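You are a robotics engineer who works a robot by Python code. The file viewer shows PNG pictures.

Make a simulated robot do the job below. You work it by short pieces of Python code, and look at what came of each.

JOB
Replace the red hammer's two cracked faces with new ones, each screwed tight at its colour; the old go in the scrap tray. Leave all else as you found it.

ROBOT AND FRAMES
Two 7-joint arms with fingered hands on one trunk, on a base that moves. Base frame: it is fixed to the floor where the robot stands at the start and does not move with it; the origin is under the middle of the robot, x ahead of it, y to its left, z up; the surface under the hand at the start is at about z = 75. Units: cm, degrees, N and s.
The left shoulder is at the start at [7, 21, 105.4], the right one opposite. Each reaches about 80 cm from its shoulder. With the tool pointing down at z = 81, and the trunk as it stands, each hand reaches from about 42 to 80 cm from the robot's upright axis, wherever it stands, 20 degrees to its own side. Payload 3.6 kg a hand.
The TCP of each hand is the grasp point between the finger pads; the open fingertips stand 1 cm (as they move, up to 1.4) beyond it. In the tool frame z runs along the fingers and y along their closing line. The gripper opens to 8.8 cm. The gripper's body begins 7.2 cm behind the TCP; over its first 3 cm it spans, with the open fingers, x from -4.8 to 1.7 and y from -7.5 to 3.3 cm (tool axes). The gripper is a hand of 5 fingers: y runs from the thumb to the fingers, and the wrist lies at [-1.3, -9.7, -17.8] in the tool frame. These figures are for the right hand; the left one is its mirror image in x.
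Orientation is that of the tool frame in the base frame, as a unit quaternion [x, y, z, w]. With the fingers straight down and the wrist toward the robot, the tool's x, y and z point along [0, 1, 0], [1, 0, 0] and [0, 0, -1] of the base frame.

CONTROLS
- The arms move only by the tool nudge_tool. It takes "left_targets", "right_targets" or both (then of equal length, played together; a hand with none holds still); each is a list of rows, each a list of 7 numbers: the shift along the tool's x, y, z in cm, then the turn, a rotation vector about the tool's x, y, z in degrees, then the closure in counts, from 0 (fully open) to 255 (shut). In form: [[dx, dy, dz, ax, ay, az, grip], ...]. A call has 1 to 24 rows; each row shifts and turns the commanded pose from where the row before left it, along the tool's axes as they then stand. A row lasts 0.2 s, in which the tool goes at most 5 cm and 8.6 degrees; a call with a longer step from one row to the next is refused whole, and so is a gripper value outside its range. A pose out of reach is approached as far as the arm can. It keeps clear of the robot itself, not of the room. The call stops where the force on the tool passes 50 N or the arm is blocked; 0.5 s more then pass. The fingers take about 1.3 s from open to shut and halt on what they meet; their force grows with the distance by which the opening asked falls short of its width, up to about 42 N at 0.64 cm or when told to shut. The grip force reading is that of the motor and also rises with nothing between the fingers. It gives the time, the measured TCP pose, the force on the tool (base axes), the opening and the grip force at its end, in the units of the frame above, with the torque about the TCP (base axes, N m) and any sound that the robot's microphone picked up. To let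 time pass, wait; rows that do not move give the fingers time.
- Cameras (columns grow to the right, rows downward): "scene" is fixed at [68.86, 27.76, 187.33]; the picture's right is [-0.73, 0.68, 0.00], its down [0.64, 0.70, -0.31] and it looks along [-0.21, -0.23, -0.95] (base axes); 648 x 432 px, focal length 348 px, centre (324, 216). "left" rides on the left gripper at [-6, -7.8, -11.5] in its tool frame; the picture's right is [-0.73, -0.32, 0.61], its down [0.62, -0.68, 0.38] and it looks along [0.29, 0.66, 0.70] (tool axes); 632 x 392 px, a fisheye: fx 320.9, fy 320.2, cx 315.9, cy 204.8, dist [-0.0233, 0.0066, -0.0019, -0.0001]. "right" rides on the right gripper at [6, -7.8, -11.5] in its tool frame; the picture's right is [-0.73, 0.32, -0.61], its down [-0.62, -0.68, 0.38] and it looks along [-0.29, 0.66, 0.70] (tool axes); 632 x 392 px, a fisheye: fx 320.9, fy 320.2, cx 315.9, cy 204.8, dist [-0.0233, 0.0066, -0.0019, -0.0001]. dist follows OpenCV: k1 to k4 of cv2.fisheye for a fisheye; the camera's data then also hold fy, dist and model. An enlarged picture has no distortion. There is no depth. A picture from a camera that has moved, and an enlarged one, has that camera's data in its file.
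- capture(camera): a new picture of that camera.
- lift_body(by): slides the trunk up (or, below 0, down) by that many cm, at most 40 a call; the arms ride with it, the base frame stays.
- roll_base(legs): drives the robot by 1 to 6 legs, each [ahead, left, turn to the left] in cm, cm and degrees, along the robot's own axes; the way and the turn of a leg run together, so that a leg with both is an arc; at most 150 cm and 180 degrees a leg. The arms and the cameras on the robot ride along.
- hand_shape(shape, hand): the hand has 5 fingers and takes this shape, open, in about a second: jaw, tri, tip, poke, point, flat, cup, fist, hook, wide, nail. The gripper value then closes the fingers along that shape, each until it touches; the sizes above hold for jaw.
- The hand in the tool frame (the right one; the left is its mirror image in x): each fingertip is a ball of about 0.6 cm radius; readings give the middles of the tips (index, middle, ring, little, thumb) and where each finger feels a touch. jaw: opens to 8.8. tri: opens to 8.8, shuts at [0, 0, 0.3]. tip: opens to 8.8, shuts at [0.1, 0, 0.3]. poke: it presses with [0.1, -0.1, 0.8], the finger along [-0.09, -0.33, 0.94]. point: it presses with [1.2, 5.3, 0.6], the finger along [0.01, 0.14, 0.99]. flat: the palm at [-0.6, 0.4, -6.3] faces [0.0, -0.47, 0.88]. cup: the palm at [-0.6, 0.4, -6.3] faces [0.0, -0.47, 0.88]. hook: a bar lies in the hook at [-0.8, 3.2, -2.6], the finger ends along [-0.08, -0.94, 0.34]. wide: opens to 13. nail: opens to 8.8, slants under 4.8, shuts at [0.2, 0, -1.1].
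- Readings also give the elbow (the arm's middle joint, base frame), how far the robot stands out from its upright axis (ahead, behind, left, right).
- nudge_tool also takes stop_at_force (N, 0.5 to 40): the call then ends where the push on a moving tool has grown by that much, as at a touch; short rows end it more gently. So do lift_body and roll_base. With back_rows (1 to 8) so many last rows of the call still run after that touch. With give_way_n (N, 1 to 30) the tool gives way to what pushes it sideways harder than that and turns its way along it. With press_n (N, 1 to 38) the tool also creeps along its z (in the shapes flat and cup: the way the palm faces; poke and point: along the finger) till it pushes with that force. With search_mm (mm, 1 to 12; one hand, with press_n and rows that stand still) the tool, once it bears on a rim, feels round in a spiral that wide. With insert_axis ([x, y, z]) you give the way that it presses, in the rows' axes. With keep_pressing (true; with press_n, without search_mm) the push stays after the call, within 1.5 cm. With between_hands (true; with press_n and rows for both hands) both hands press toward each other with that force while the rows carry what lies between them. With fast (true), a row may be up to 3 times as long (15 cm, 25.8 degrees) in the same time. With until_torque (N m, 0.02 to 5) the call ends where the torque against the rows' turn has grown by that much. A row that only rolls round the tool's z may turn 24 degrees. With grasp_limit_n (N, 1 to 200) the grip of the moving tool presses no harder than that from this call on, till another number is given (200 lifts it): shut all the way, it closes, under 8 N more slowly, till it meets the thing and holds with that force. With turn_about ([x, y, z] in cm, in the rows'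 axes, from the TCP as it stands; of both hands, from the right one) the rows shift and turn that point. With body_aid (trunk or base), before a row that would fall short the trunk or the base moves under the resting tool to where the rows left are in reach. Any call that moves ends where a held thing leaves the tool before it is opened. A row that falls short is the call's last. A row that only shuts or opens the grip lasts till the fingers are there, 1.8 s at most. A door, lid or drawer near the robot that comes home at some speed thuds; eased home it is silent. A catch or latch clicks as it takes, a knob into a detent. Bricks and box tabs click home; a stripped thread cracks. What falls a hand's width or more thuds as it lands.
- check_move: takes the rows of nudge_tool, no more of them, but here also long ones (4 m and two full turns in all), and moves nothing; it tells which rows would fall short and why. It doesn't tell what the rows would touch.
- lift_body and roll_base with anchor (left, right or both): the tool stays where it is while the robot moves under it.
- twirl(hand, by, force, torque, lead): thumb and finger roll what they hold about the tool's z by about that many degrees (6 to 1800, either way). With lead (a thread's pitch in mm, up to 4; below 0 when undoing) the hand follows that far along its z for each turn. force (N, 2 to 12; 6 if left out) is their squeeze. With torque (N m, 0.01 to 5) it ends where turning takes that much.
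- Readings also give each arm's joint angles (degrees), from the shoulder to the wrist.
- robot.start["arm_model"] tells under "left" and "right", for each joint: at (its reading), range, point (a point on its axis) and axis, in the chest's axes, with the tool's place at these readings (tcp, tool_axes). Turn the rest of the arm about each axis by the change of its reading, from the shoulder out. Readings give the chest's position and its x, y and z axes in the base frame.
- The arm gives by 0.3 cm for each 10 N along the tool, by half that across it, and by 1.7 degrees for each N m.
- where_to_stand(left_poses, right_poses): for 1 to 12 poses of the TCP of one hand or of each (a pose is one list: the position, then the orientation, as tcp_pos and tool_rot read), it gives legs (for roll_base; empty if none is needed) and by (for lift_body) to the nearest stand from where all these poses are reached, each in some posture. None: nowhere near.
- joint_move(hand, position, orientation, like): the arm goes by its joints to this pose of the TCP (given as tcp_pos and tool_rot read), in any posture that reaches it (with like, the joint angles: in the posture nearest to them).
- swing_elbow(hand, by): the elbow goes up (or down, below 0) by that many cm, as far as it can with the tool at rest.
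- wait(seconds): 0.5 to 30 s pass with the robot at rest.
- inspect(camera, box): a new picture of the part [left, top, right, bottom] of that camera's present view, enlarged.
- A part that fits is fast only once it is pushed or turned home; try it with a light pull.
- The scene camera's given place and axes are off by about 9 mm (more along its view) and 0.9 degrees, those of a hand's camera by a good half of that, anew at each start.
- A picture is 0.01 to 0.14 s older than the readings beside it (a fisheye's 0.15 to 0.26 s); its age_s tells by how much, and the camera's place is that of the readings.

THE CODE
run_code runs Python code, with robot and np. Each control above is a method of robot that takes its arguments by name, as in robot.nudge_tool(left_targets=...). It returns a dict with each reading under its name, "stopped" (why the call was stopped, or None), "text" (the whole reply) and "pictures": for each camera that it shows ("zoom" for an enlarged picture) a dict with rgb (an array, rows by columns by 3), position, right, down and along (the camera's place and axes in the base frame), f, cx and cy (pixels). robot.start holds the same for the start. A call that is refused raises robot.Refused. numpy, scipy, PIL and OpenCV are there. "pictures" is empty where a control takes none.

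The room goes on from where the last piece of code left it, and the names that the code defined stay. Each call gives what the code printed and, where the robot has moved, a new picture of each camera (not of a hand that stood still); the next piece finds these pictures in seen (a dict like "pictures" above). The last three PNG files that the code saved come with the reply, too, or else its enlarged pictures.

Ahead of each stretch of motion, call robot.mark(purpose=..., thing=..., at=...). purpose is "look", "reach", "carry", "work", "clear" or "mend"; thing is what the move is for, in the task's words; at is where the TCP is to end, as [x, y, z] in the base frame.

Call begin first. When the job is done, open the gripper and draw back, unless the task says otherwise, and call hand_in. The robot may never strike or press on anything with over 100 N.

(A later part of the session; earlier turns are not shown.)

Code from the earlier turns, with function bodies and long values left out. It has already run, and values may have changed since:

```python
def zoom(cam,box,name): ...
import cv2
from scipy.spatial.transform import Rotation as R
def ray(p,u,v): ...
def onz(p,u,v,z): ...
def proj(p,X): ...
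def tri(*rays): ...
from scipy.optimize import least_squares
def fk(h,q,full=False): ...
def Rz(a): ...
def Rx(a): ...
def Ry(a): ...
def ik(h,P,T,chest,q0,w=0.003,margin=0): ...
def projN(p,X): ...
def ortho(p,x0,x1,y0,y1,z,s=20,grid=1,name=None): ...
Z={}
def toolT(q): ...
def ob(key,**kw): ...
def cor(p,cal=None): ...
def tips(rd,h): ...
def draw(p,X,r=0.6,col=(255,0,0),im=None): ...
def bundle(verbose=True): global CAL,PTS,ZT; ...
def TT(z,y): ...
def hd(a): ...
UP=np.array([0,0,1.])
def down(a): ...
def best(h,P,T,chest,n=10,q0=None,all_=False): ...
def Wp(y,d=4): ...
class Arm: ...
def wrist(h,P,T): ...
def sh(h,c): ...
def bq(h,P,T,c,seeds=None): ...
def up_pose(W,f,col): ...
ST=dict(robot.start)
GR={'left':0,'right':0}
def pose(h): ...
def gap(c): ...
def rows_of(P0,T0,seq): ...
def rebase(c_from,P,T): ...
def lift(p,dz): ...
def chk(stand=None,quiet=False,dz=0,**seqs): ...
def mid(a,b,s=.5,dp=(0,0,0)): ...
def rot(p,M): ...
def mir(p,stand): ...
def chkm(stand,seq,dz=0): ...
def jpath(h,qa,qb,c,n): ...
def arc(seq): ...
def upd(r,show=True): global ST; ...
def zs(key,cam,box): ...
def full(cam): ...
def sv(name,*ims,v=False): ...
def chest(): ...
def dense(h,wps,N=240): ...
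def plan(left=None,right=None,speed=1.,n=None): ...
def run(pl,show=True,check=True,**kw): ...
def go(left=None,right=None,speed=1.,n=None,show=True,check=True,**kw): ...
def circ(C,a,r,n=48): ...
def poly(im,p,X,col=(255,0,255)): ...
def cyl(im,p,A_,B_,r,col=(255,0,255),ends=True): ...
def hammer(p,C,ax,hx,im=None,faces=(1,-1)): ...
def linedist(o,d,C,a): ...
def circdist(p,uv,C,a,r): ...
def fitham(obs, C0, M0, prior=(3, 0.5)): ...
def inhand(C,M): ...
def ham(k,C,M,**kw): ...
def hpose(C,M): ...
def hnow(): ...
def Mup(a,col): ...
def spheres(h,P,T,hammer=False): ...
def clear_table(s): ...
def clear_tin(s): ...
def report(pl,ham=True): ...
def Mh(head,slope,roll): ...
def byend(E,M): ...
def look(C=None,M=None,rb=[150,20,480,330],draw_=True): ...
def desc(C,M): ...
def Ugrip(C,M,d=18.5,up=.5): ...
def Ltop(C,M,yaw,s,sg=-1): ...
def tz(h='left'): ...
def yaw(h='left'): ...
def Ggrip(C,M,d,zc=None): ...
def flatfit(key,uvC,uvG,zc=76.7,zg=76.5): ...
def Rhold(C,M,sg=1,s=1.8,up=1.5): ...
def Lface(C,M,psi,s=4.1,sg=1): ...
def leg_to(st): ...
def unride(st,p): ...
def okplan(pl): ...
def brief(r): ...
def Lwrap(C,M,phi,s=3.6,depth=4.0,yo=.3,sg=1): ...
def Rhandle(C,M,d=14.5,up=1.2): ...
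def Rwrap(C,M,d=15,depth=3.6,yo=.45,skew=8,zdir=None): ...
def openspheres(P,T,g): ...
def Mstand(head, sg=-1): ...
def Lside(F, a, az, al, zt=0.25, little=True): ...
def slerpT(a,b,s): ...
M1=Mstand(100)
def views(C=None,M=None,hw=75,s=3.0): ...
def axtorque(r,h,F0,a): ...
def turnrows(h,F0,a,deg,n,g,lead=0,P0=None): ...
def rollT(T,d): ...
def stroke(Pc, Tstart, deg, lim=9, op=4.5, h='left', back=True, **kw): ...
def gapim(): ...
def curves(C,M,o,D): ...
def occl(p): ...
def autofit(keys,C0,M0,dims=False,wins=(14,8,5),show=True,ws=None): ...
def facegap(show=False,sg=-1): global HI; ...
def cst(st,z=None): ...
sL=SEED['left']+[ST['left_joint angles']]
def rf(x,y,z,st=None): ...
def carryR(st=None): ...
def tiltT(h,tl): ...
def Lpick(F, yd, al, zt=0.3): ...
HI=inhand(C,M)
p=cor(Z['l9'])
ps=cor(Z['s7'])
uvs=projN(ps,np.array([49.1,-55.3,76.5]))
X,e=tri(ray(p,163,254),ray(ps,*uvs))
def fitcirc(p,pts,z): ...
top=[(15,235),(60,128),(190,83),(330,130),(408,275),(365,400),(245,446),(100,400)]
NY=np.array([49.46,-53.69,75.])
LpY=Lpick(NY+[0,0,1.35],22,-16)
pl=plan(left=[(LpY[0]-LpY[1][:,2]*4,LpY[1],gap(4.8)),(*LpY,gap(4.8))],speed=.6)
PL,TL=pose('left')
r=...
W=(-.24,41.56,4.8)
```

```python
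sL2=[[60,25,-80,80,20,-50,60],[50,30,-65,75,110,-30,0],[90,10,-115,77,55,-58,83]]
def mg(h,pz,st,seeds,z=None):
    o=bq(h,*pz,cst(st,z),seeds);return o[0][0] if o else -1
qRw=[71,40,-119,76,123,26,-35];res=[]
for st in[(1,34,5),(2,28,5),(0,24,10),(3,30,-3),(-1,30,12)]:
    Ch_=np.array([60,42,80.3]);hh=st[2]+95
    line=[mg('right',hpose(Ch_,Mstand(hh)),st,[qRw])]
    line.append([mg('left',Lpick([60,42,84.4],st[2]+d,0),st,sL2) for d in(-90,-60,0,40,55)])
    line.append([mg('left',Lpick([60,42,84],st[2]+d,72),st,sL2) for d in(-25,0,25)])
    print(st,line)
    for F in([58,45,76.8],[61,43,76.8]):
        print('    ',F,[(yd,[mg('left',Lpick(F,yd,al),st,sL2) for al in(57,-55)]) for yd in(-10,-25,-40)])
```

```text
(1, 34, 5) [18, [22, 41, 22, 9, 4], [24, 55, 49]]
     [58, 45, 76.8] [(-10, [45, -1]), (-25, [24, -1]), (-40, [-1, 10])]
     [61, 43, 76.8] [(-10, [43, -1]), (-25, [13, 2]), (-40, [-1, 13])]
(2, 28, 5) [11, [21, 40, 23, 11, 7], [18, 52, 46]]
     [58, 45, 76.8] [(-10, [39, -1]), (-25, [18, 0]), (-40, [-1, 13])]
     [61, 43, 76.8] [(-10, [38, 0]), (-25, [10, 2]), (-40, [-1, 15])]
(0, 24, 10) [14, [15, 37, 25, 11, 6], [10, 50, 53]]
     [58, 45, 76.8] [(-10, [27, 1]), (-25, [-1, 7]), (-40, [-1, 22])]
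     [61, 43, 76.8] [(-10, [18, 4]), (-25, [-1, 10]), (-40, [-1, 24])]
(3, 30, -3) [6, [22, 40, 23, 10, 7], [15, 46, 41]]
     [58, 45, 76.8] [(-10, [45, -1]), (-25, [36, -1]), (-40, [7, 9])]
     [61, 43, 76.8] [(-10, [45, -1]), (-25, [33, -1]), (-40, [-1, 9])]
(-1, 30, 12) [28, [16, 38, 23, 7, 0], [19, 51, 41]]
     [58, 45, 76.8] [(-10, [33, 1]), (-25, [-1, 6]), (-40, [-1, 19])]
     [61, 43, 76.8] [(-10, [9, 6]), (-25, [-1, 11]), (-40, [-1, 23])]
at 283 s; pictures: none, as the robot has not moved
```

```python
for st in[W,(1,37,6),(2,42,3)]:
  for z in(107,114):
    for F in([58,45,76.8],[60,42,76.8]):
        print(st,z,F,[(yd,[mg('left',Lpick(F,yd,al),st,sL2,z) for al in(54,-42,-50)]) for yd in(-20,-28,-36)])
print(chest())
```

```text
(-0.24, 41.56, 4.8) 107 [58, 45, 76.8] [(-20, [43, 7, 2]), (-28, [31, 9, 4]), (-36, [19, 12, 7])]
(-0.24, 41.56, 4.8) 107 [60, 42, 76.8] [(-20, [41, 7, 2]), (-28, [29, 10, 5]), (-36, [9, 13, 8])]
(-0.24, 41.56, 4.8) 114 [58, 45, 76.8] [(-20, [39, 6, 1]), (-28, [27, 9, 4]), (-36, [-1, 13, 7])]
(-0.24, 41.56, 4.8) 114 [60, 42, 76.8] [(-20, [32, 8, 4]), (-28, [-1, 11, 7]), (-36, [-1, 15, 11])]
(1, 37, 6) 107 [58, 45, 76.8] [(-20, [40, 7, 3]), (-28, [29, 9, 4]), (-36, [17, 12, 6])]
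(1, 37, 6) 107 [60, 42, 76.8] [(-20, [39, 8, 3]), (-28, [28, 10, 5]), (-36, [14, 14, 8])]
(1, 37, 6) 114 [58, 45, 76.8] [(-20, [36, 6, 1]), (-28, [24, 9, 3]), (-36, [-1, 13, 7])]
(1, 37, 6) 114 [60, 42, 76.8] [(-20, [35, 7, 3]), (-28, [17, 11, 5]), (-36, [-1, 15, 10])]
(2, 42, 3) 107 [58, 45, 76.8] [(-20, [48, 6, 1]), (-28, [37, 7, 3]), (-36, [26, 10, 4])]
(2, 42, 3) 107 [60, 42, 76.8] [(-20, [47, 6, 1]), (-28, [36, 8, 3]), (-36, [24, 11, 6])]
(2, 42, 3) 114 [58, 45, 76.8] [(-20, [44, 4, 0]), (-28, [34, 6, 1]), (-36, [22, 9, 3])]
(2, 42, 3) 114 [60, 42, 76.8] [(-20, [40, 5, 0]), (-28, [32, 8, 3]), (-36, [9, 11, 6])]
(-4.25, -59.91, 113.09, -10.3)
at 283 s; pictures: none, as the robot has not moved
```

```python
PL,TL=pose('left');h0=ST['robot x, y, heading'][2]
Lcar=Lpick(rf(53,16,90),h0-10,25)
pl=plan(left=[(PL+[.3,1,5.5],TL,255),(*Lcar,255)],speed=.9);report(pl);print(okplan(pl))
r=run(pl)
if not r['stopped']:
    r=upd(robot.roll_base(legs=[leg_to(W)]));print(ST['robot x, y, heading'])
sv('a.png',zs('l9','left',[250,200,390,340]))
```

```text
rows 11
table [ 4.7  8.6 11.4 12.5 13.2 13.6 13.9 14.1 14.2 14.  13.9]
tin   [92.8 92.3 92.2 91.9 91.7 91.5 91.3 90.5 88.2 85.9 84.8]
hands [ 3.1  4.3  6.   7.7  9.7 11.7 13.6 15.6 17.4 17.8 17.8]
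every row is in reach
t 286.6 stopped: None
   left_touch [[-0.66, 1.47, 0.33], [0.61, 1.5, 0.27], None, None, [-0.03, -1.74, 0.28]]
   right_touch [[0.92, 1.99, -5.44], [-0.76, -1.02, -5.32], [-2.2, -1.55, -5.66], [-3.58, -0.69, -4.55], [4.18, 0.92, -4.87]]
   left joints allow a turn about the tool's z of [0.0, -130.0]
   stops so far 1, the hardest at 52 N
  left [ 50.86 -52.88  90.4 ] F [-0.3, 0.3, 0.0] M [-0.02, -0.01, 0.02] gap 2.61 gf 7.8 q [106, 57, -124, 110, 73, -26, 62]
  right [ 47.67 -86.61  87.26] F [-0.4, 0.1, -4.6] M [-0.14, -0.14, -0.01] gap 0.25 gf 42.1 q [80, 61, -116, 111, 129, 33, -49]
t 292.0 stopped: None
   left_touch [[-0.71, 1.52, 0.26], [0.67, 1.5, 0.3], None, None, [0.0, -1.73, 0.27]]
   right_touch [[0.91, 1.94, -5.58], [-0.86, -1.02, -5.35], [-2.2, -1.53, -5.61], [-3.63, -0.72, -4.5], [4.18, 0.99, -4.9]]
   stops so far 1, the hardest at 52 N
  left [51.34 61.54 90.36] F [-0.1, 0.5, 0.2] M [0.0, 0.01, 0.02] gap 2.61 gf 8.2 q [106, 57, -123, 110, 73, -26, 63]
  right [56.86 28.49 87.15] F [-0.1, -0.7, -4.3] M [-0.15, -0.21, -0.03] gap 0.25 gf 42.1 q [80, 61, -116, 111, 129, 33, -49]
[-0.62, 41.67, 4.7]
at 292 s; pictures: scene, right, left, a.png
```

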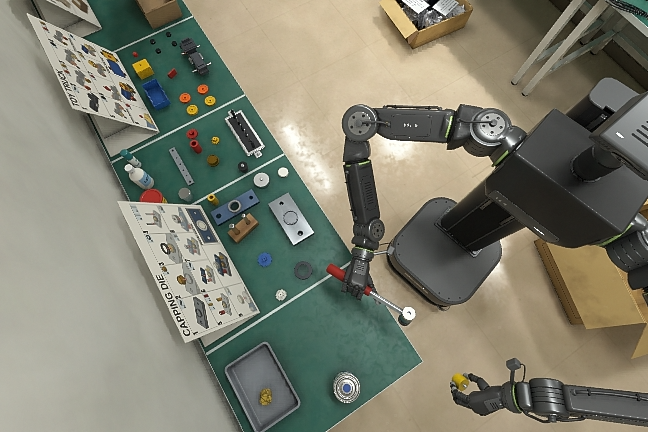

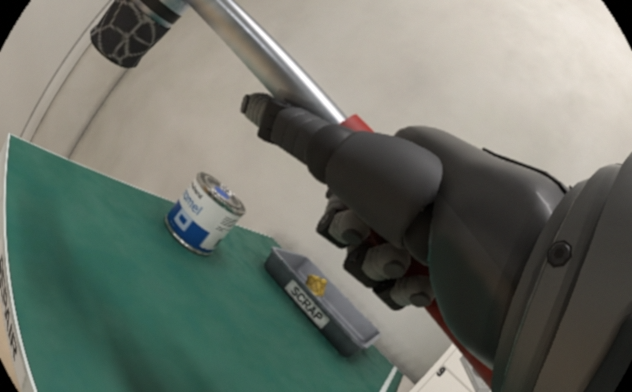

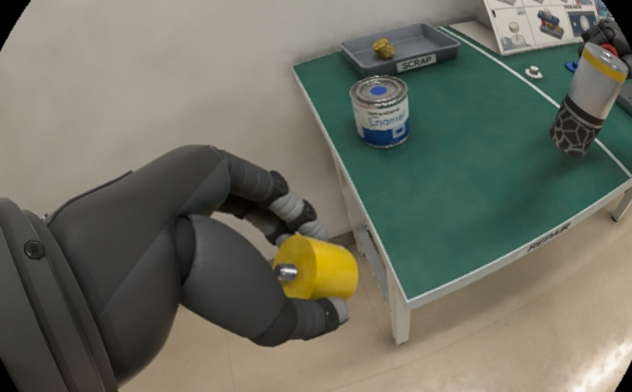

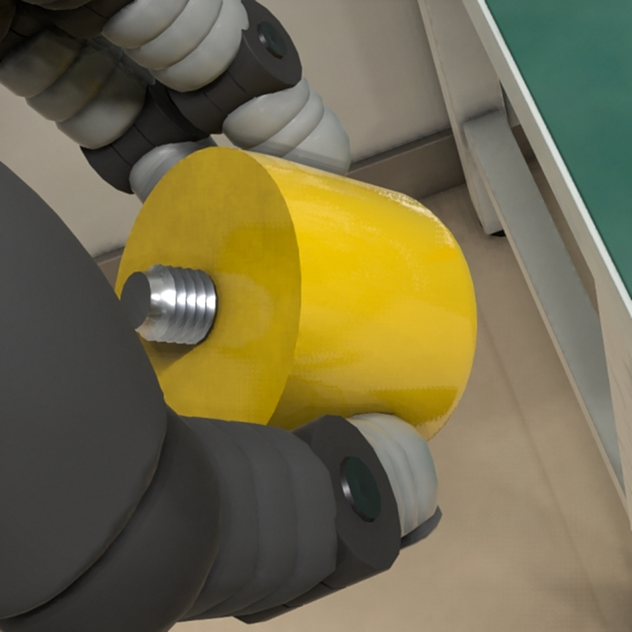

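```python
RF0,RF1,FH,SL=1.78,1.58,2.73,.9
def fitface(obs,F0,s0,prior=.03):
    # F0: centre of the shoulder; s0: direction of the stud
    def mk(x):return F0+x[:3],R.from_rotvec(x[3:]).as_matrix()@s0
    def f(x):
        F,s=mk(x);r=[]
        for k,kind,pts in obs:
            p=cor(Z[k]);w=.4 if p['cam']=='scene' else 1
            for uv in pts:
                o,d=ray(p,*uv)
                if kind[0]=='circ':r.append(w*circdist(p,np.array(uv,float),F+s*kind[1],s,kind[2]))
                elif kind[0]=='pt':r+=list(w*np.cross(d,F+s*kind[1]-o))
                elif kind[0]=='side':
                    t=np.linspace(-2.5,0,40);X=F+np.outer(t,s);rad=RF0+t*(RF0-RF1)/2.5
                    dist=np.linalg.norm(np.cross(X-o,d),axis=1)-rad;r.append(w*dist.min())
        return np.r_[r,prior*x[:3],prior*2*x[3:]]
    so=least_squares(f,np.zeros(6),loss='soft_l1',f_scale=.05);print('face rms',np.sqrt(np.mean(so.fun**2)).round(3),np.abs(so.fun).max().round(2));return mk(so.x)
def drawface(k,F,s,im=None):
    p=cor(Z[k]);im=p['rgb'].copy() if im is None else im
    u=np.cross(s,[.3,.5,.8]);u/=np.linalg.norm(u);v=np.cross(s,u);a=np.linspace(0,2*np.pi,60)
    for t,r_ in((0,RF0),(-2.45,RF1),(SL,.31),(0,.4)):
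        uv=projN(p,F+s*t+r_*(np.outer(np.cos(a),u)+np.outer(np.sin(a),v)));cv2.polylines(im,[np.round(uv).astype(np.int32)],False,(0,255,255),1)
    return im
PL,TL=pose('left')
F0=PL+TL@(LpY[1].T@(NY+[0,0,FH]-LpY[0]));s0=TL@LpY[1].T@UP
F,s=fitface([('l9',('circ',0,RF0),[(218,148),(275,190),(300,300),(280,410),(160,190),(120,275)]),('l9',('pt',SL),[(135,298)]),('l9',('side',),[(300,168),(380,190)]),('l9',('circ',-2.45,RF1),[(450,235),(476,320),(450,415)])],F0,s0)
print(TL.T@(F-PL),TL.T@s,TL.T@(F0-PL),TL.T@s0);FI=(TL.T@(F-PL),TL.T@s)
sv('a.png',drawface('l9',F,s))
```

```text
face rms 0.031 0.07
[ 0.67 -0.09 -1.42] [ 0.29  0.03 -0.96] [ 0.38 -0.   -1.03] [ 0.28  0.   -0.96]
at 292 s; pictures: a.png
```

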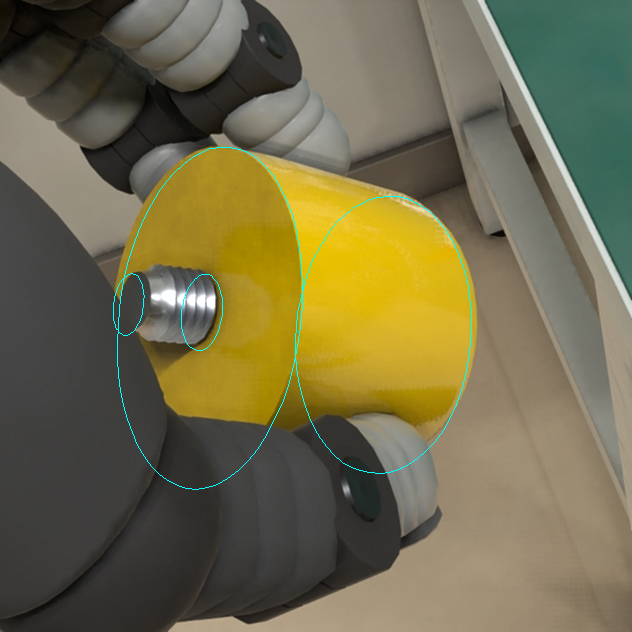

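```python
def facelow(F,s,L=2.72):
    c=np.sqrt(max(0,1-s[2]**2));return min(F[2]-RF0*c,(F-s*L)[2]-(RF1-.05)*c,(F+s*SL)[2]-.35*c)
YD=-22
P1,T1_=Lpick([60,43,77],YD,54);P1[2]+=75.12-facelow(P1+T1_@FI[0],T1_@FI[1]);print(P1,T1_@FI[1],'knuckle',(P1+T1_@[3.5,1.2,-3.9])[2]-.7,'mid tip',(P1+T1_@[.78,1.9,.3])[2]-.6)
PR,TR=pose('right');Rside=(PR+[3,-13,0],TR)
pl=plan(left=[(P1+[-1.5,6,8.5],slerpT(pose('left')[1],T1_,.75),255),(P1+[0,0,2],T1_,255),(P1,T1_,255)],right=[(*Rside,255)],speed=.7)
n=len(pl['left']);pr=plan(right=[(*Rside,255)],n=n-3)['right'];pl['right']=pr+[pr[-1]]*3
report(pl);print(okplan(pl))
robot.mark(purpose='carry',thing='new yellow face',at=list(map(float,P1)))
r=run(pl);print(pose('left')[0]-P1)
sv('a.png',zs('l9','left',[250,200,390,340]),zs('s8','scene',[350,315,410,365]))
```

```text
[60.09 43.23 77.17] [0.38 0.86 0.33] knuckle 75.93039690387707 mid tip 75.76222506894855
rows 10
table [11.2 11.2 11.2 10.7  9.1  7.4  5.6  3.3  0.5 -0.8]
tin   [19.8 19.8 17.7 14.7 11.9  9.2  7.1  5.6  5.3  5.3]
hands [17.4 17.3 17.3 17.3 17.4 17.6 17.  16.2 17.  17.9]
every row is in reach
t 295.2 stopped: None
   left_touch [[-0.69, 1.46, 0.31], [0.76, 1.67, 0.31], None, None, [0.03, -1.7, 0.33]]
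   right_touch [[0.9, 1.96, -5.56], [-0.77, -1.01, -5.29], [-2.19, -1.48, -5.65], [-3.62, -0.67, -4.57], [4.14, 0.99, -4.92]]
   left joints allow a turn about the tool's z of [10.0, -80.0]
   right joints allow a turn about the tool's z of [50.0, -270.0]
   stops so far 1, the hardest at 52 N
  left [60.07 43.52 77.08] F [0.8, -1.2, -0.2] M [0.02, 0.0, 0.0] gap 2.6 gf 7.5 q [59, 14, -78, 41, 137, -42, -24]
  right [59.86 15.54 87.07] F [0.1, 0.0, -4.4] M [-0.11, -0.21, 0.0] gap 0.25 gf 42.2 q [79, 72, -113, 96, 80, 23, 1]
[-0.02  0.29 -0.09]
at 295 s; pictures: scene, right, left, a.png
```

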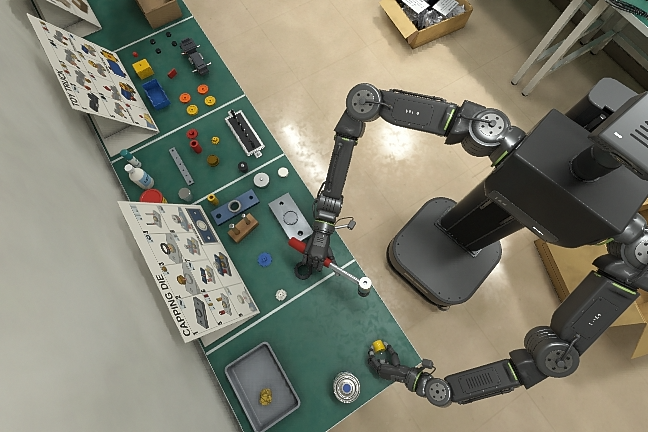

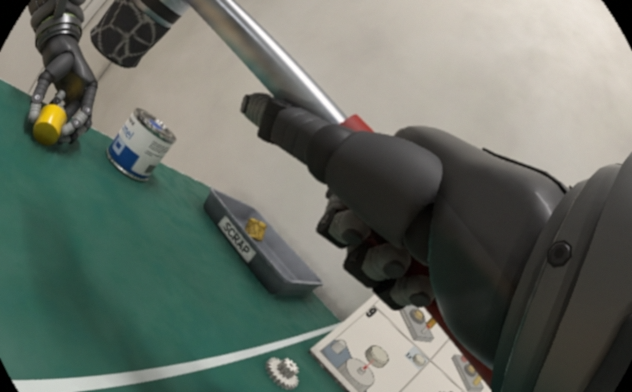

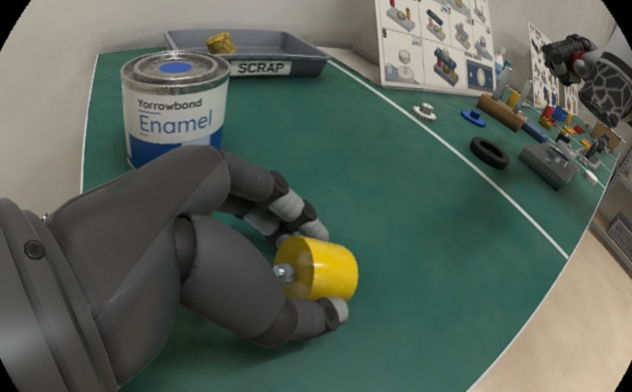

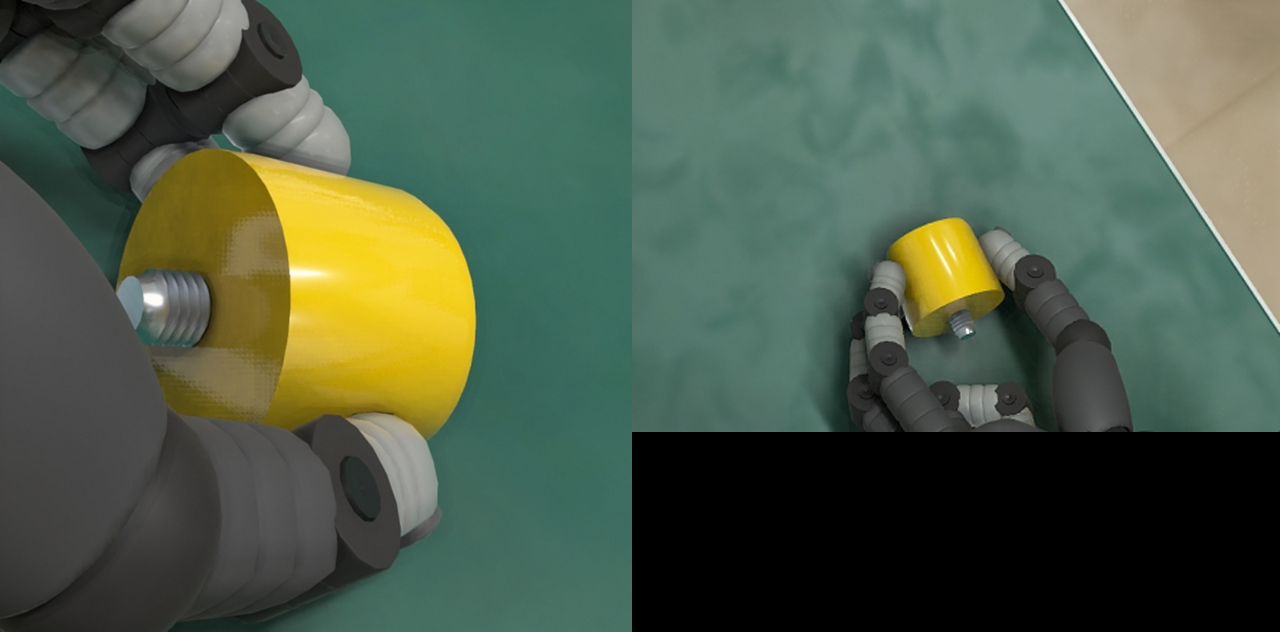

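```python
r=upd(robot.nudge_tool(left_targets=[[0,0,0,0,0,0,gap(4.4)]]*2));GR['left']=gap(4.4)
sv('a.png',zs('l9','left',[250,200,390,340]));sv('b.png',zs('s8','scene',[360,332,402,362]))
```

```text
t 296.8 stopped: None
   left_mean force [-0.21, 0.0, 0.02]
   right_mean force [-0.02, -0.21, -4.59]
   right_touch [[0.92, 1.99, -5.53], [-0.82, -0.94, -5.27], [-2.3, -1.4, -5.64], [-3.55, -0.72, -4.64], [4.17, 1.06, -4.97]]
   left joints allow a turn about the tool's z of [10.0, -80.0]
   stops so far 1, the hardest at 52 N
  left [60.07 43.52 77.11] F [1.0, 0.9, 0.4] M [0.02, -0.02, -0.04] gap 4.41 gf 0.0 q [59, 14, -78, 41, 137, -42, -24]
  right [59.85 15.54 87.08] F [0.4, -0.2, -4.4] M [-0.12, -0.18, 0.01] gap 0.25 gf 42.0 q [79, 72, -113, 96, 80, 23, 1]
at 297 s; pictures: scene, left, a.png, b.png
```

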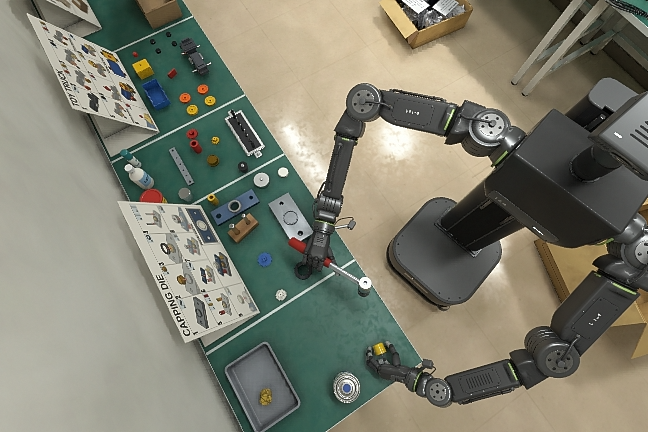

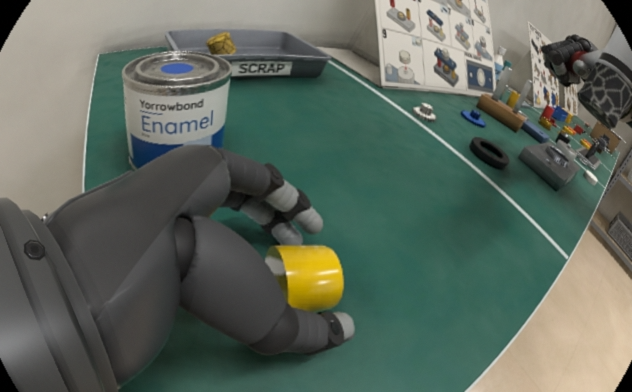

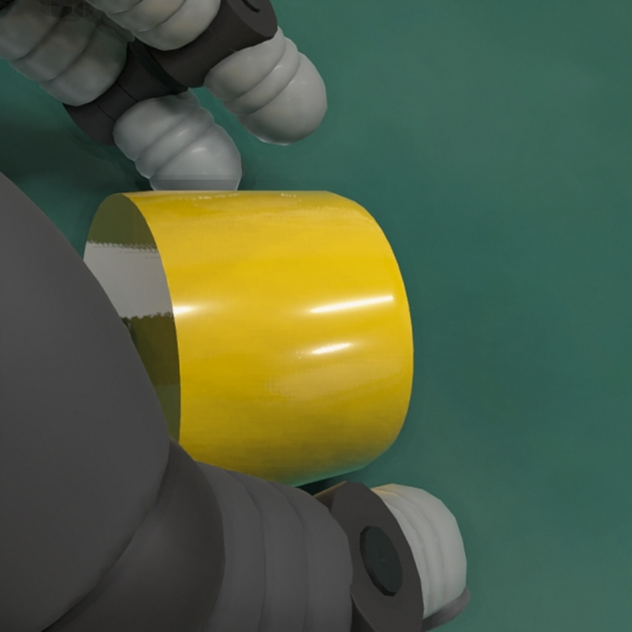

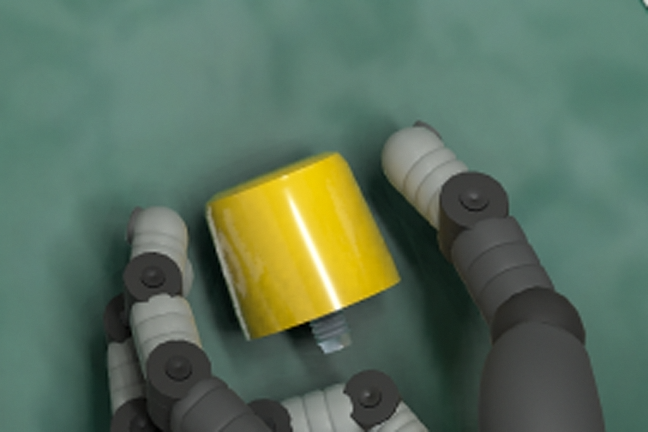

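```python
ps=cor(Z['s8']);print([onz(ps,u,v,76.75).round(2) for u,v in[(248,339),(400,281),(207,207),(338,153),(337,349)]])
F,s=fitface([('l9',('circ',0,RF0),[(120,193),(155,235),(178,330),(180,420),(90,230)]),('l9',('side',),[(200,192),(300,191),(260,478)]),('l9',('circ',-2.65,RF1),[(385,225),(413,345),(395,435)]),
 ('s8',('circ',0,RF0),[(248,339),(400,281),(325,315)]),('s8',('side',),[(225,270),(370,215)]),('s8',('pt',SL),[(337,349)])],np.array([60.6,44.8,76.75]),hd(68))
print(F,s,np.degrees(np.arctan2(s[1],s[0])));sv('a.png',drawface('l9',F,s),drawface('s8',F,s))
yd=np.degrees(np.arctan2(s[1],s[0]))-90
Fc=F-s*1.3
for al in(-40,-46,-52):
    Lq=Lpick(Fc,yd,al);seq=[Lpick(Fc+[0,0,.15],yd,a) for a in np.linspace(45,al,13)]
    print(al,chk(quiet=True,left=seq))
```

```text
[array([62.28, 44.67, 76.75]), array([59.13, 45.99, 76.75]), array([61.12, 42.26, 76.75]), array([58.32, 43.34, 76.75]), array([61.04, 46.05, 76.75])]
face rms 0.116 0.28
[60.8  45.13 76.58] [ 0.6   0.69 -0.41] 48.840447389058035
-40 left hand would fall short: row 1 (row 1: the arm is stretched; short by 0.5 cm and 9.0 degrees; another posture of the arm reaches the last pose; with body_aid the robot looks for a place from which the rows are in reach)
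-46 left hand would fall short: row 1 (row 1: the arm is stretched; short by 0.5 cm and 9.0 degrees; another posture of the arm reaches the last pose; with body_aid the robot looks for a place from which the rows are in reach)
-52 left hand would fall short: row 1 (row 1: the arm is stretched; short by 0.5 cm and 9.0 degrees; another posture of the arm reaches the last pose; with body_aid the robot looks for a place from which the rows are in reach)
at 297 s; pictures: scene, a.png
```

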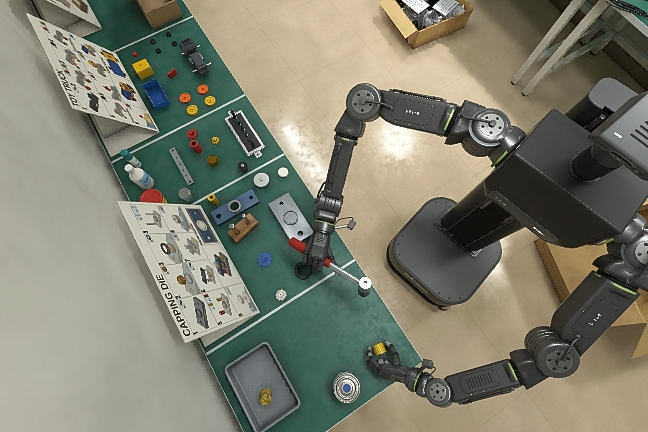

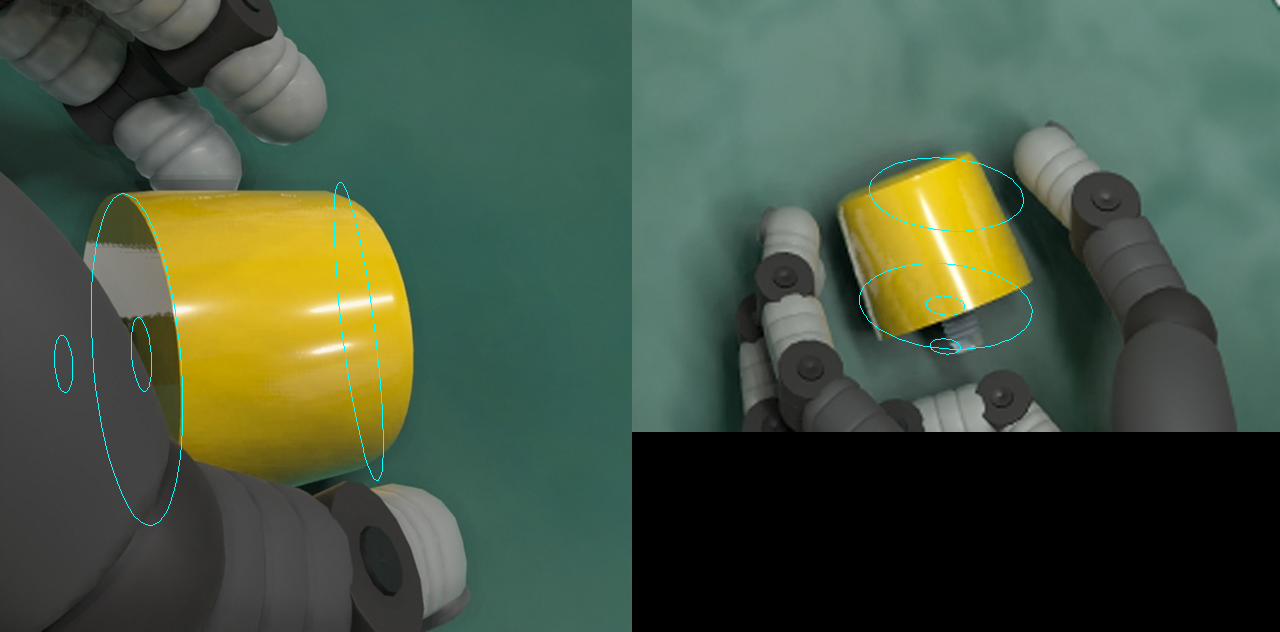

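```python
def circd(p,uv,c,s,r_):
    o,d=ray(p,*uv);u=np.cross(s,[.3,.5,.8]);u/=np.linalg.norm(u);v=np.cross(s,u)
    a=np.linspace(0,2*np.pi,181);X=c+r_*(np.outer(np.cos(a),u)+np.outer(np.sin(a),v))-o
    Q=X-np.outer(X@d,d);e=np.diff(Q,axis=0);t=np.clip(-(Q[:-1]*e).sum(1)/((e*e).sum(1)+1e-12),0,1)
    return np.linalg.norm(Q[:-1]+t[:,None]*e,axis=1).min()
circdist=circd
RF0,RF1=1.75,1.53
F,s=fitface([('l9',('circ',0,RF0),[(120,193),(155,235),(178,330),(180,420),(90,230)]),('l9',('side',),[(200,192),(300,191),(260,478)]),('l9',('circ',-2.7,RF1),[(385,225),(413,345),(395,435)]),
 ('s8',('circ',0,RF0),[(248,339),(400,281),(325,315)]),('s8',('side',),[(225,270),(370,215)]),('s8',('pt',SL),[(337,349)])],np.array([60.7,45.3,76.75]),hd(68.8)+[0,0,.05])
print(F,s,np.degrees(np.arctan2(s[1],s[0])));sv('a.png',drawface('l9',F,s),drawface('s8',F,s))
yd=-21.5;Fc=F-s*1.3
for al in(-40,-46,-52):
    Lq=Lpick(Fc,yd,al);seq=[Lpick(Fc+[0,0,.15],yd,a) for a in np.linspace(45,al,13)]
    print(al,chk(quiet=True,left=seq))
```

```text
face rms 0.03 0.1
[60.81 45.33 76.75] [0.37 0.93 0.04] 68.41777020360217
-40 every row is in reach
-46 every row is in reach
-52 every row is in reach
at 297 s; pictures: scene, a.png
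```

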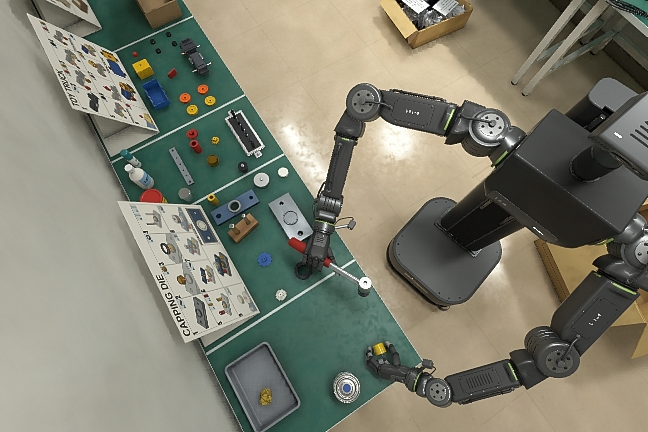

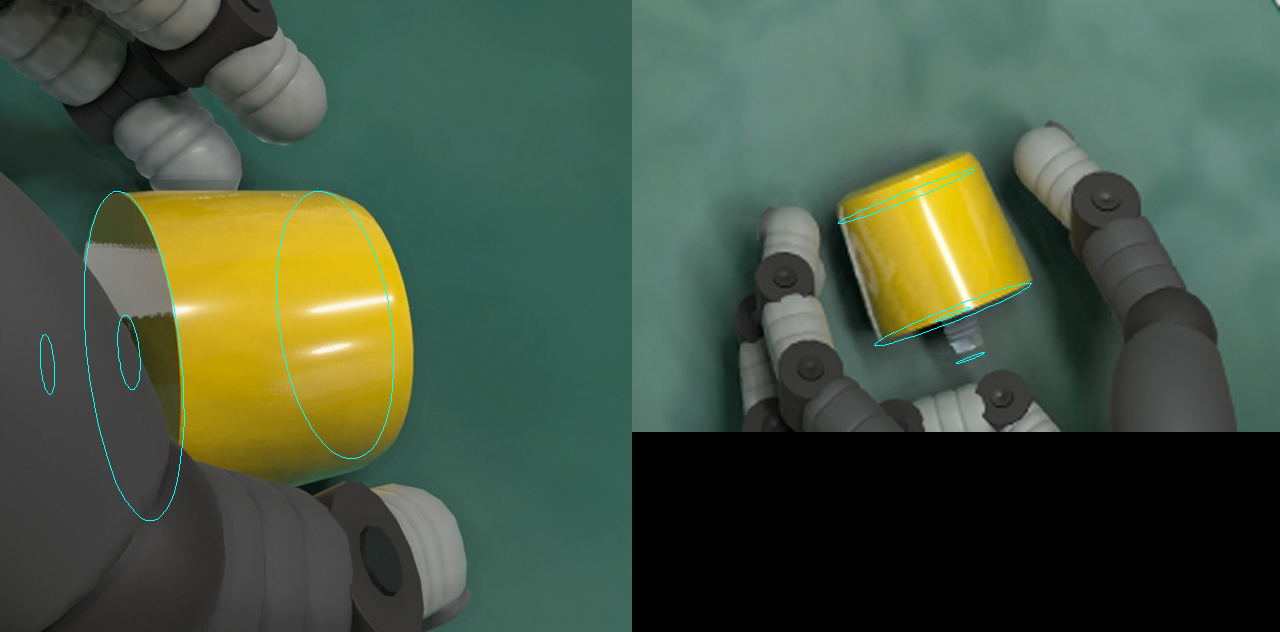

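```python
SL=.8;FH=2.8
Lq=Lpick(Fc+[0,0,.02],yd,-50)
pl=plan(left=[(*Lpick(Fc+[0,-.2,.4],yd,25),gap(4.6)),(*Lpick(Fc+[0,0,.3],yd,-15),gap(4.6)),(*Lq,gap(4.5))],speed=.95);report(pl);print(okplan(pl))
robot.mark(purpose='reach',thing='new yellow face',at=list(map(float,Lq[0])))
r=run(pl);print(pose('left')[0]-Lq[0],tips(ST,'left')[[0,1,4]])
zs('l9','left',[250,200,390,340]);sv('a.png',drawface('l9',F,s))
```

```text
rows 15
table [-0.8 -0.2  0.3  0.8  1.3  1.4  1.4  1.3  1.3  1.3  1.3  1.2  1.1  1.1  1. ]
tin   [5.3 5.3 5.3 5.4 5.5 5.6 5.7 5.8 6.  6.1 6.4 6.6 6.9 7.3 7.5]
hands [18.1 17.9 16.4 14.8 13.2 11.6 10.1  8.8  7.7  6.9  6.5  5.5  4.1  2.9  2.6]
every row is in reach
t 300.4 stopped: None
   right_touch [[0.83, 2.04, -5.48], [-0.83, -0.99, -5.3], [-2.2, -1.52, -5.55], [-3.61, -0.66, -4.63], [4.15, 1.08, -4.92]]
   left joints allow a turn about the tool's z of [70.0, -20.0]
   stops so far 1, the hardest at 52 N
  left [60.23 43.82 76.91] F [-0.1, 0.0, -0.3] M [0.02, -0.02, 0.03] gap 4.55 gf 0.1 q [79, -11, -127, 59, 35, -73, 58]
  right [59.9  15.51 87.08] F [1.3, 1.0, -4.0] M [-0.11, -0.17, -0.01] gap 0.25 gf 42.7 q [78, 72, -112, 96, 80, 23, 1]
[-0.02 -0.09 -0.01] [[62.8  42.52 76.12]
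 [63.08 43.39 77.28]
 [57.69 45.09 76.73]]
at 300 s; pictures: scene, left, a.png
```

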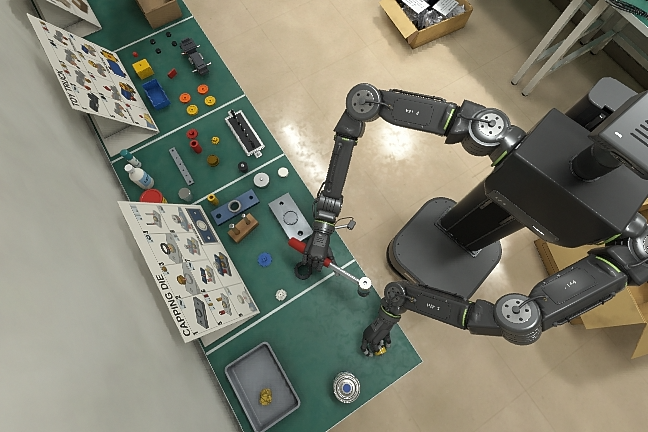

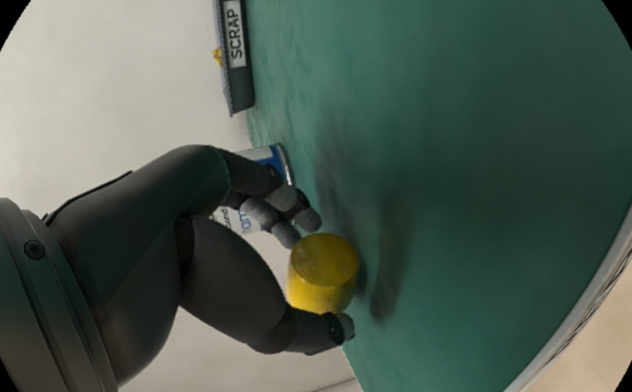

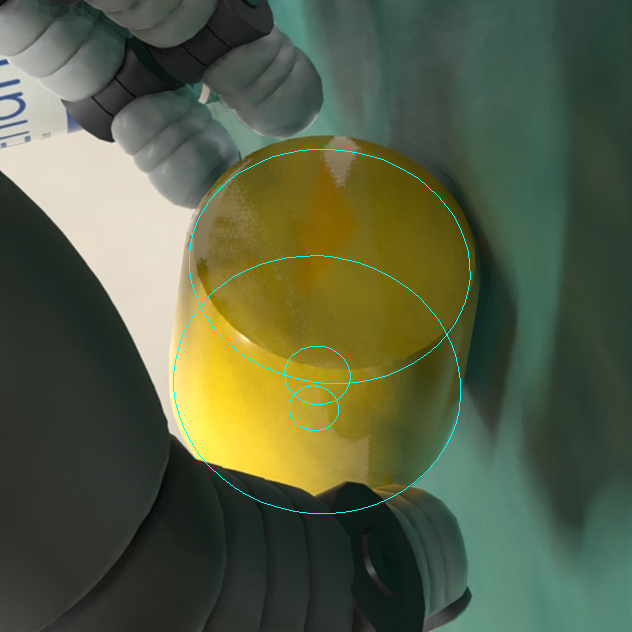

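```python
PL,TL=pose('left');FI=(TL.T@(F-PL),TL.T@s);print(FI)
robot.mark(purpose='carry',thing='new yellow face',at=[60.1,42.3,85])
r=upd(robot.nudge_tool(left_targets=[[0,0,0,0,0,0,255]]+rows_of(PL,TL,[(PL+UP*.6,TL,255),(PL+UP*1.8,TL,255)]),grasp_limit_n=8));GR['left']=255
print(r['left_fingertips'])
zs('l9','left',[250,200,390,340]);PL,TL=pose('left');sv('a.png',drawface('l9',PL+TL@FI[0],TL@FI[1]))
```

```text
(array([ 0.93, -0.01,  1.34]), array([ 0.68, -0.  ,  0.74]))
t 302.4 stopped: None
   left_touch [[-0.75, 1.58, 0.34], [0.65, 1.56, 0.4], None, None, [0.03, -1.71, 0.33]]
   right_touch [[0.87, 2.04, -5.6], [-0.86, -0.98, -5.27], [-2.13, -1.49, -5.63], [-3.63, -0.7, -4.55], [4.16, 0.97, -4.9]]
   left joints allow a turn about the tool's z of [70.0, -20.0]
   stops so far 1, the hardest at 52 N
  left [60.38 43.84 78.76] F [0.0, -0.8, 0.1] M [0.0, -0.02, -0.02] gap 2.75 gf 8.0 q [80, -10, -123, 62, 34, -76, 57]
  right [59.9  15.5  87.06] F [-0.2, 0.9, -5.2] M [-0.1, -0.2, 0.02] gap 0.25 gf 41.8 q [78, 72, -112, 96, 80, 23, 1]
[[-0.77, 2.02, 0.31], [0.71, 2.04, 0.35], [2.1, -0.53, -5.17], [3.02, -0.6, -5.83], [0.07, -2.19, 0.38]]
at 302 s; pictures: scene, left, a.png
```

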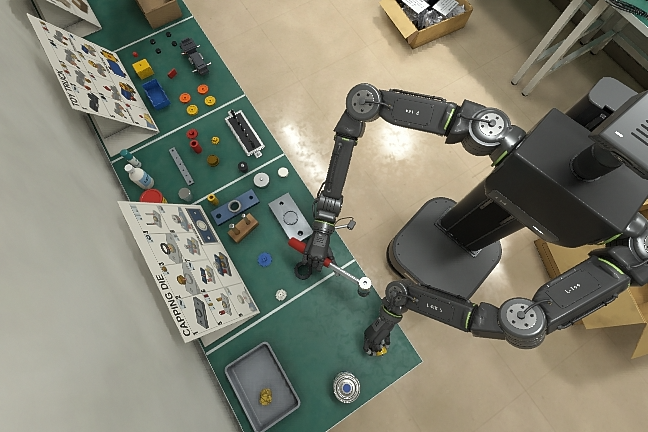

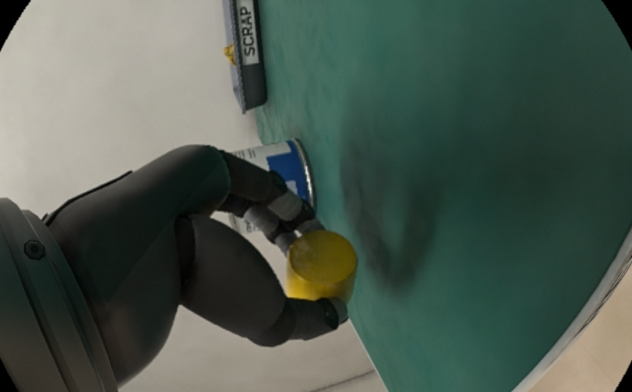

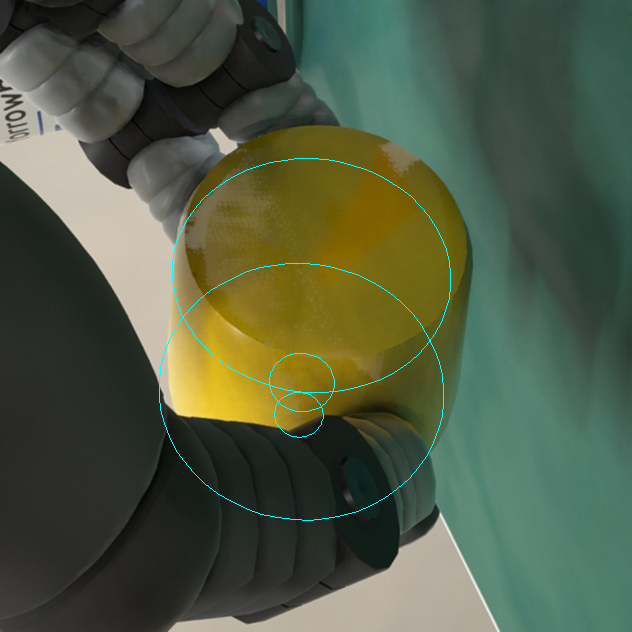

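```python
def Lforface(Fw,sw,yd):
    # left pose that puts the shoulder at Fw with the stud along sw, closing line near hd(yd)
    si=FI[1];yi=np.array([0,1.,0]);yi=yi-si*(yi@si);yi/=np.linalg.norm(yi)
    yw=hd(yd) if np.isscalar(yd) else np.array(yd,float);yw=yw-sw*(yw@sw);yw/=np.linalg.norm(yw)
    T=np.stack([sw,yw,np.cross(sw,yw)],1)@np.stack([si,yi,np.cross(si,yi)],1).T;return Fw-T@FI[0],T
C1=np.array([60.1,42.1,80.2]);Rt=hpose(C1,M1);PL,TL=pose('left');PR,TR=pose('right')
Lh=Lforface(C1+UP*(2.45+.8+1.5),-UP,-3)
pl=plan(left=[(np.array([60.5,46.5,86.]),slerpT(TL,Lh[1],.5),255),(Lh[0]+[0,1.5,3],slerpT(TL,Lh[1],.95),255),(*Lh,255)],speed=.85)
n=len(pl['left']);pr=plan(right=[(Rt[0]+[-1,-7,2.5],slerpT(TR,Rt[1],.85),255),(Rt[0]+[0,-.7,.8],Rt[1],255),(*Rt,255)],n=n-5)['right']
pl['right']=[(PR,TR,255)]*4+pr+[pr[-1]]
report(pl);print(okplan(pl))
print([np.round(P+T@HI[0],1).tolist() for P,T,g in pl['right']][4:]);print([np.round(P+T@FI[0],1).tolist() for P,T,g in pl['left']][4:])
print([np.round(P+T@(HI[0]-HI[1][:,0]*24.9),0).tolist() for P,T,g in pl['right']][4:],[np.round(P+T@[-2,1.5,-3],1).tolist() for P,T,g in pl['right']][4:])
```

```text
rows 16
table [ 3.4  4.5  5.6  6.6  7.6  8.5  6.9  5.3  3.8  2.6  1.6  1.2  0.8  0.2 -0.6 -0.6]
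tin   [ 7.4  7.2  7.2  7.5  8.   8.5  9.1  9.5 10.  10.4 10.8 10.7  9.6  9.   8.9  8.4]
hands [ 3.2  4.7  5.7  6.1  7.1  8.1  9.  10.6 11.5 10.1  7.9  5.7  3.7  2.6  1.4 -0.3]
every row is in reach
[[53.7, 28.1, 92.5], [54.7, 28.9, 90.5], [55.8, 29.8, 88.6], [56.7, 31.0, 86.8], [57.7, 32.3, 85.2], [58.5, 33.9, 83.7], [59.1, 35.6, 82.6], [59.6, 37.6, 82.1], [59.9, 39.6, 81.7], [60.1, 41.5, 81.0], [60.1, 42.1, 80.2], [60.1, 42.1, 80.2]]
[[60.9, 47.4, 82.7], [60.9, 47.5, 83.5], [60.8, 47.5, 84.2], [60.8, 47.5, 84.8], [60.7, 47.2, 85.4], [60.6, 46.9, 86.1], [60.5, 46.4, 86.7], [60.4, 45.8, 87.2], [60.2, 45.1, 87.6], [60.2, 44.2, 87.9], [60.1, 42.9, 86.6], [60.1, 42.1, 85.0]]
[[60.0, 4.0, 89.0], [60.0, 5.0, 88.0], [61.0, 6.0, 86.0], [62.0, 7.0, 85.0], [62.0, 8.0, 84.0], [63.0, 9.0, 83.0], [64.0, 11.0, 82.0], [64.0, 13.0, 82.0], [64.0, 15.0, 82.0], [64.0, 17.0, 81.0], [64.0, 18.0, 80.0], [64.0, 18.0, 80.0]] [[60.6, 13.5, 89.4], [61.5, 14.1, 87.7], [62.3, 15.0, 86.1], [63.1, 16.0, 84.6], [63.9, 17.2, 83.2], [64.6, 18.7, 82.0], [65.1, 20.4, 81.1], [65.5, 22.3, 80.6], [65.8, 24.3, 80.3], [66.0, 26.1, 79.6], [66.0, 26.8, 78.9], [66.0, 26.8, 78.9]]
at 302 s; pictures: scene
```

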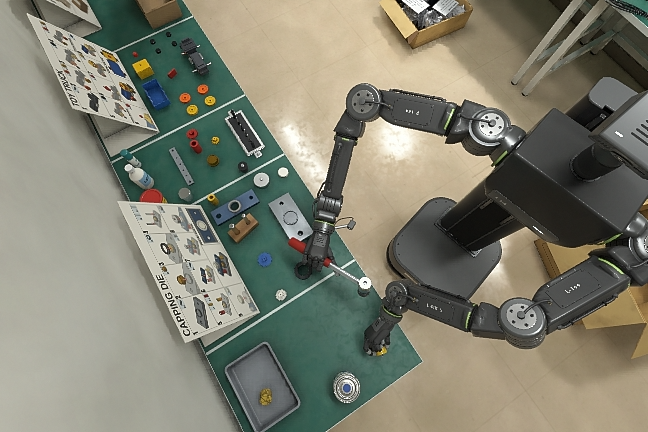

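```python
r=run(pl);print(pose('left')[0]-Lh[0],pose('right')[0]-Rt[0])
zs('r9','right',[110,0,290,6]);zs('l9','left',[240,200,420,380]);zs('r10','right',[60,0,380,4])
C,M=autofit(['r9'],*hnow(),wins=(14,10,6,4));HI=inhand(C,M)
PL,TL=pose('left');F,s=PL+TL@FI[0],TL@FI[1]
sv('a.png',drawface('r10',F,s),drawface('l9',F,s));sv('b.png',zs('s8','scene',[355,325,405,365]))
```

```text
t 306.0 stopped: None
   left_touch [[-0.74, 1.59, 0.35], [0.7, 1.62, 0.33], None, None, [-0.04, -1.59, 0.36]]
   right_touch [[0.92, 2.03, -5.52], [-0.8, -1.06, -5.3], [-2.21, -1.46, -5.62], [-3.63, -0.69, -4.53], [4.19, 1.05, -4.94]]
   left joints allow a turn about the tool's z of [10.0, -100.0]
   right joints allow a turn about the tool's z of [40.0, -10.0]
   stops so far 1, the hardest at 52 N
  left [59.99 42.47 86.55] F [-0.2, 0.8, -0.2] M [0.01, -0.04, 0.0] gap 2.74 gf 7.6 q [68, 28, -84, 84, 61, -30, 69]
  right [65.42 28.43 75.48] F [0.1, -0.2, -3.5] M [-0.16, -0.12, -0.01] gap 0.28 gf 42.3 q [71, 41, -114, 78, 130, 25, -44]
[-0.13  0.15 -0.02] [-0.03  0.02  0.12]
n {'r9': 81} med 0.004 C [60.39 41.79 80.47] ax [-0.  0. -1.] hx [-0.16  0.99  0.  ]
at 306 s; pictures: scene, right, left, fit.png, a.png, b.png
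```

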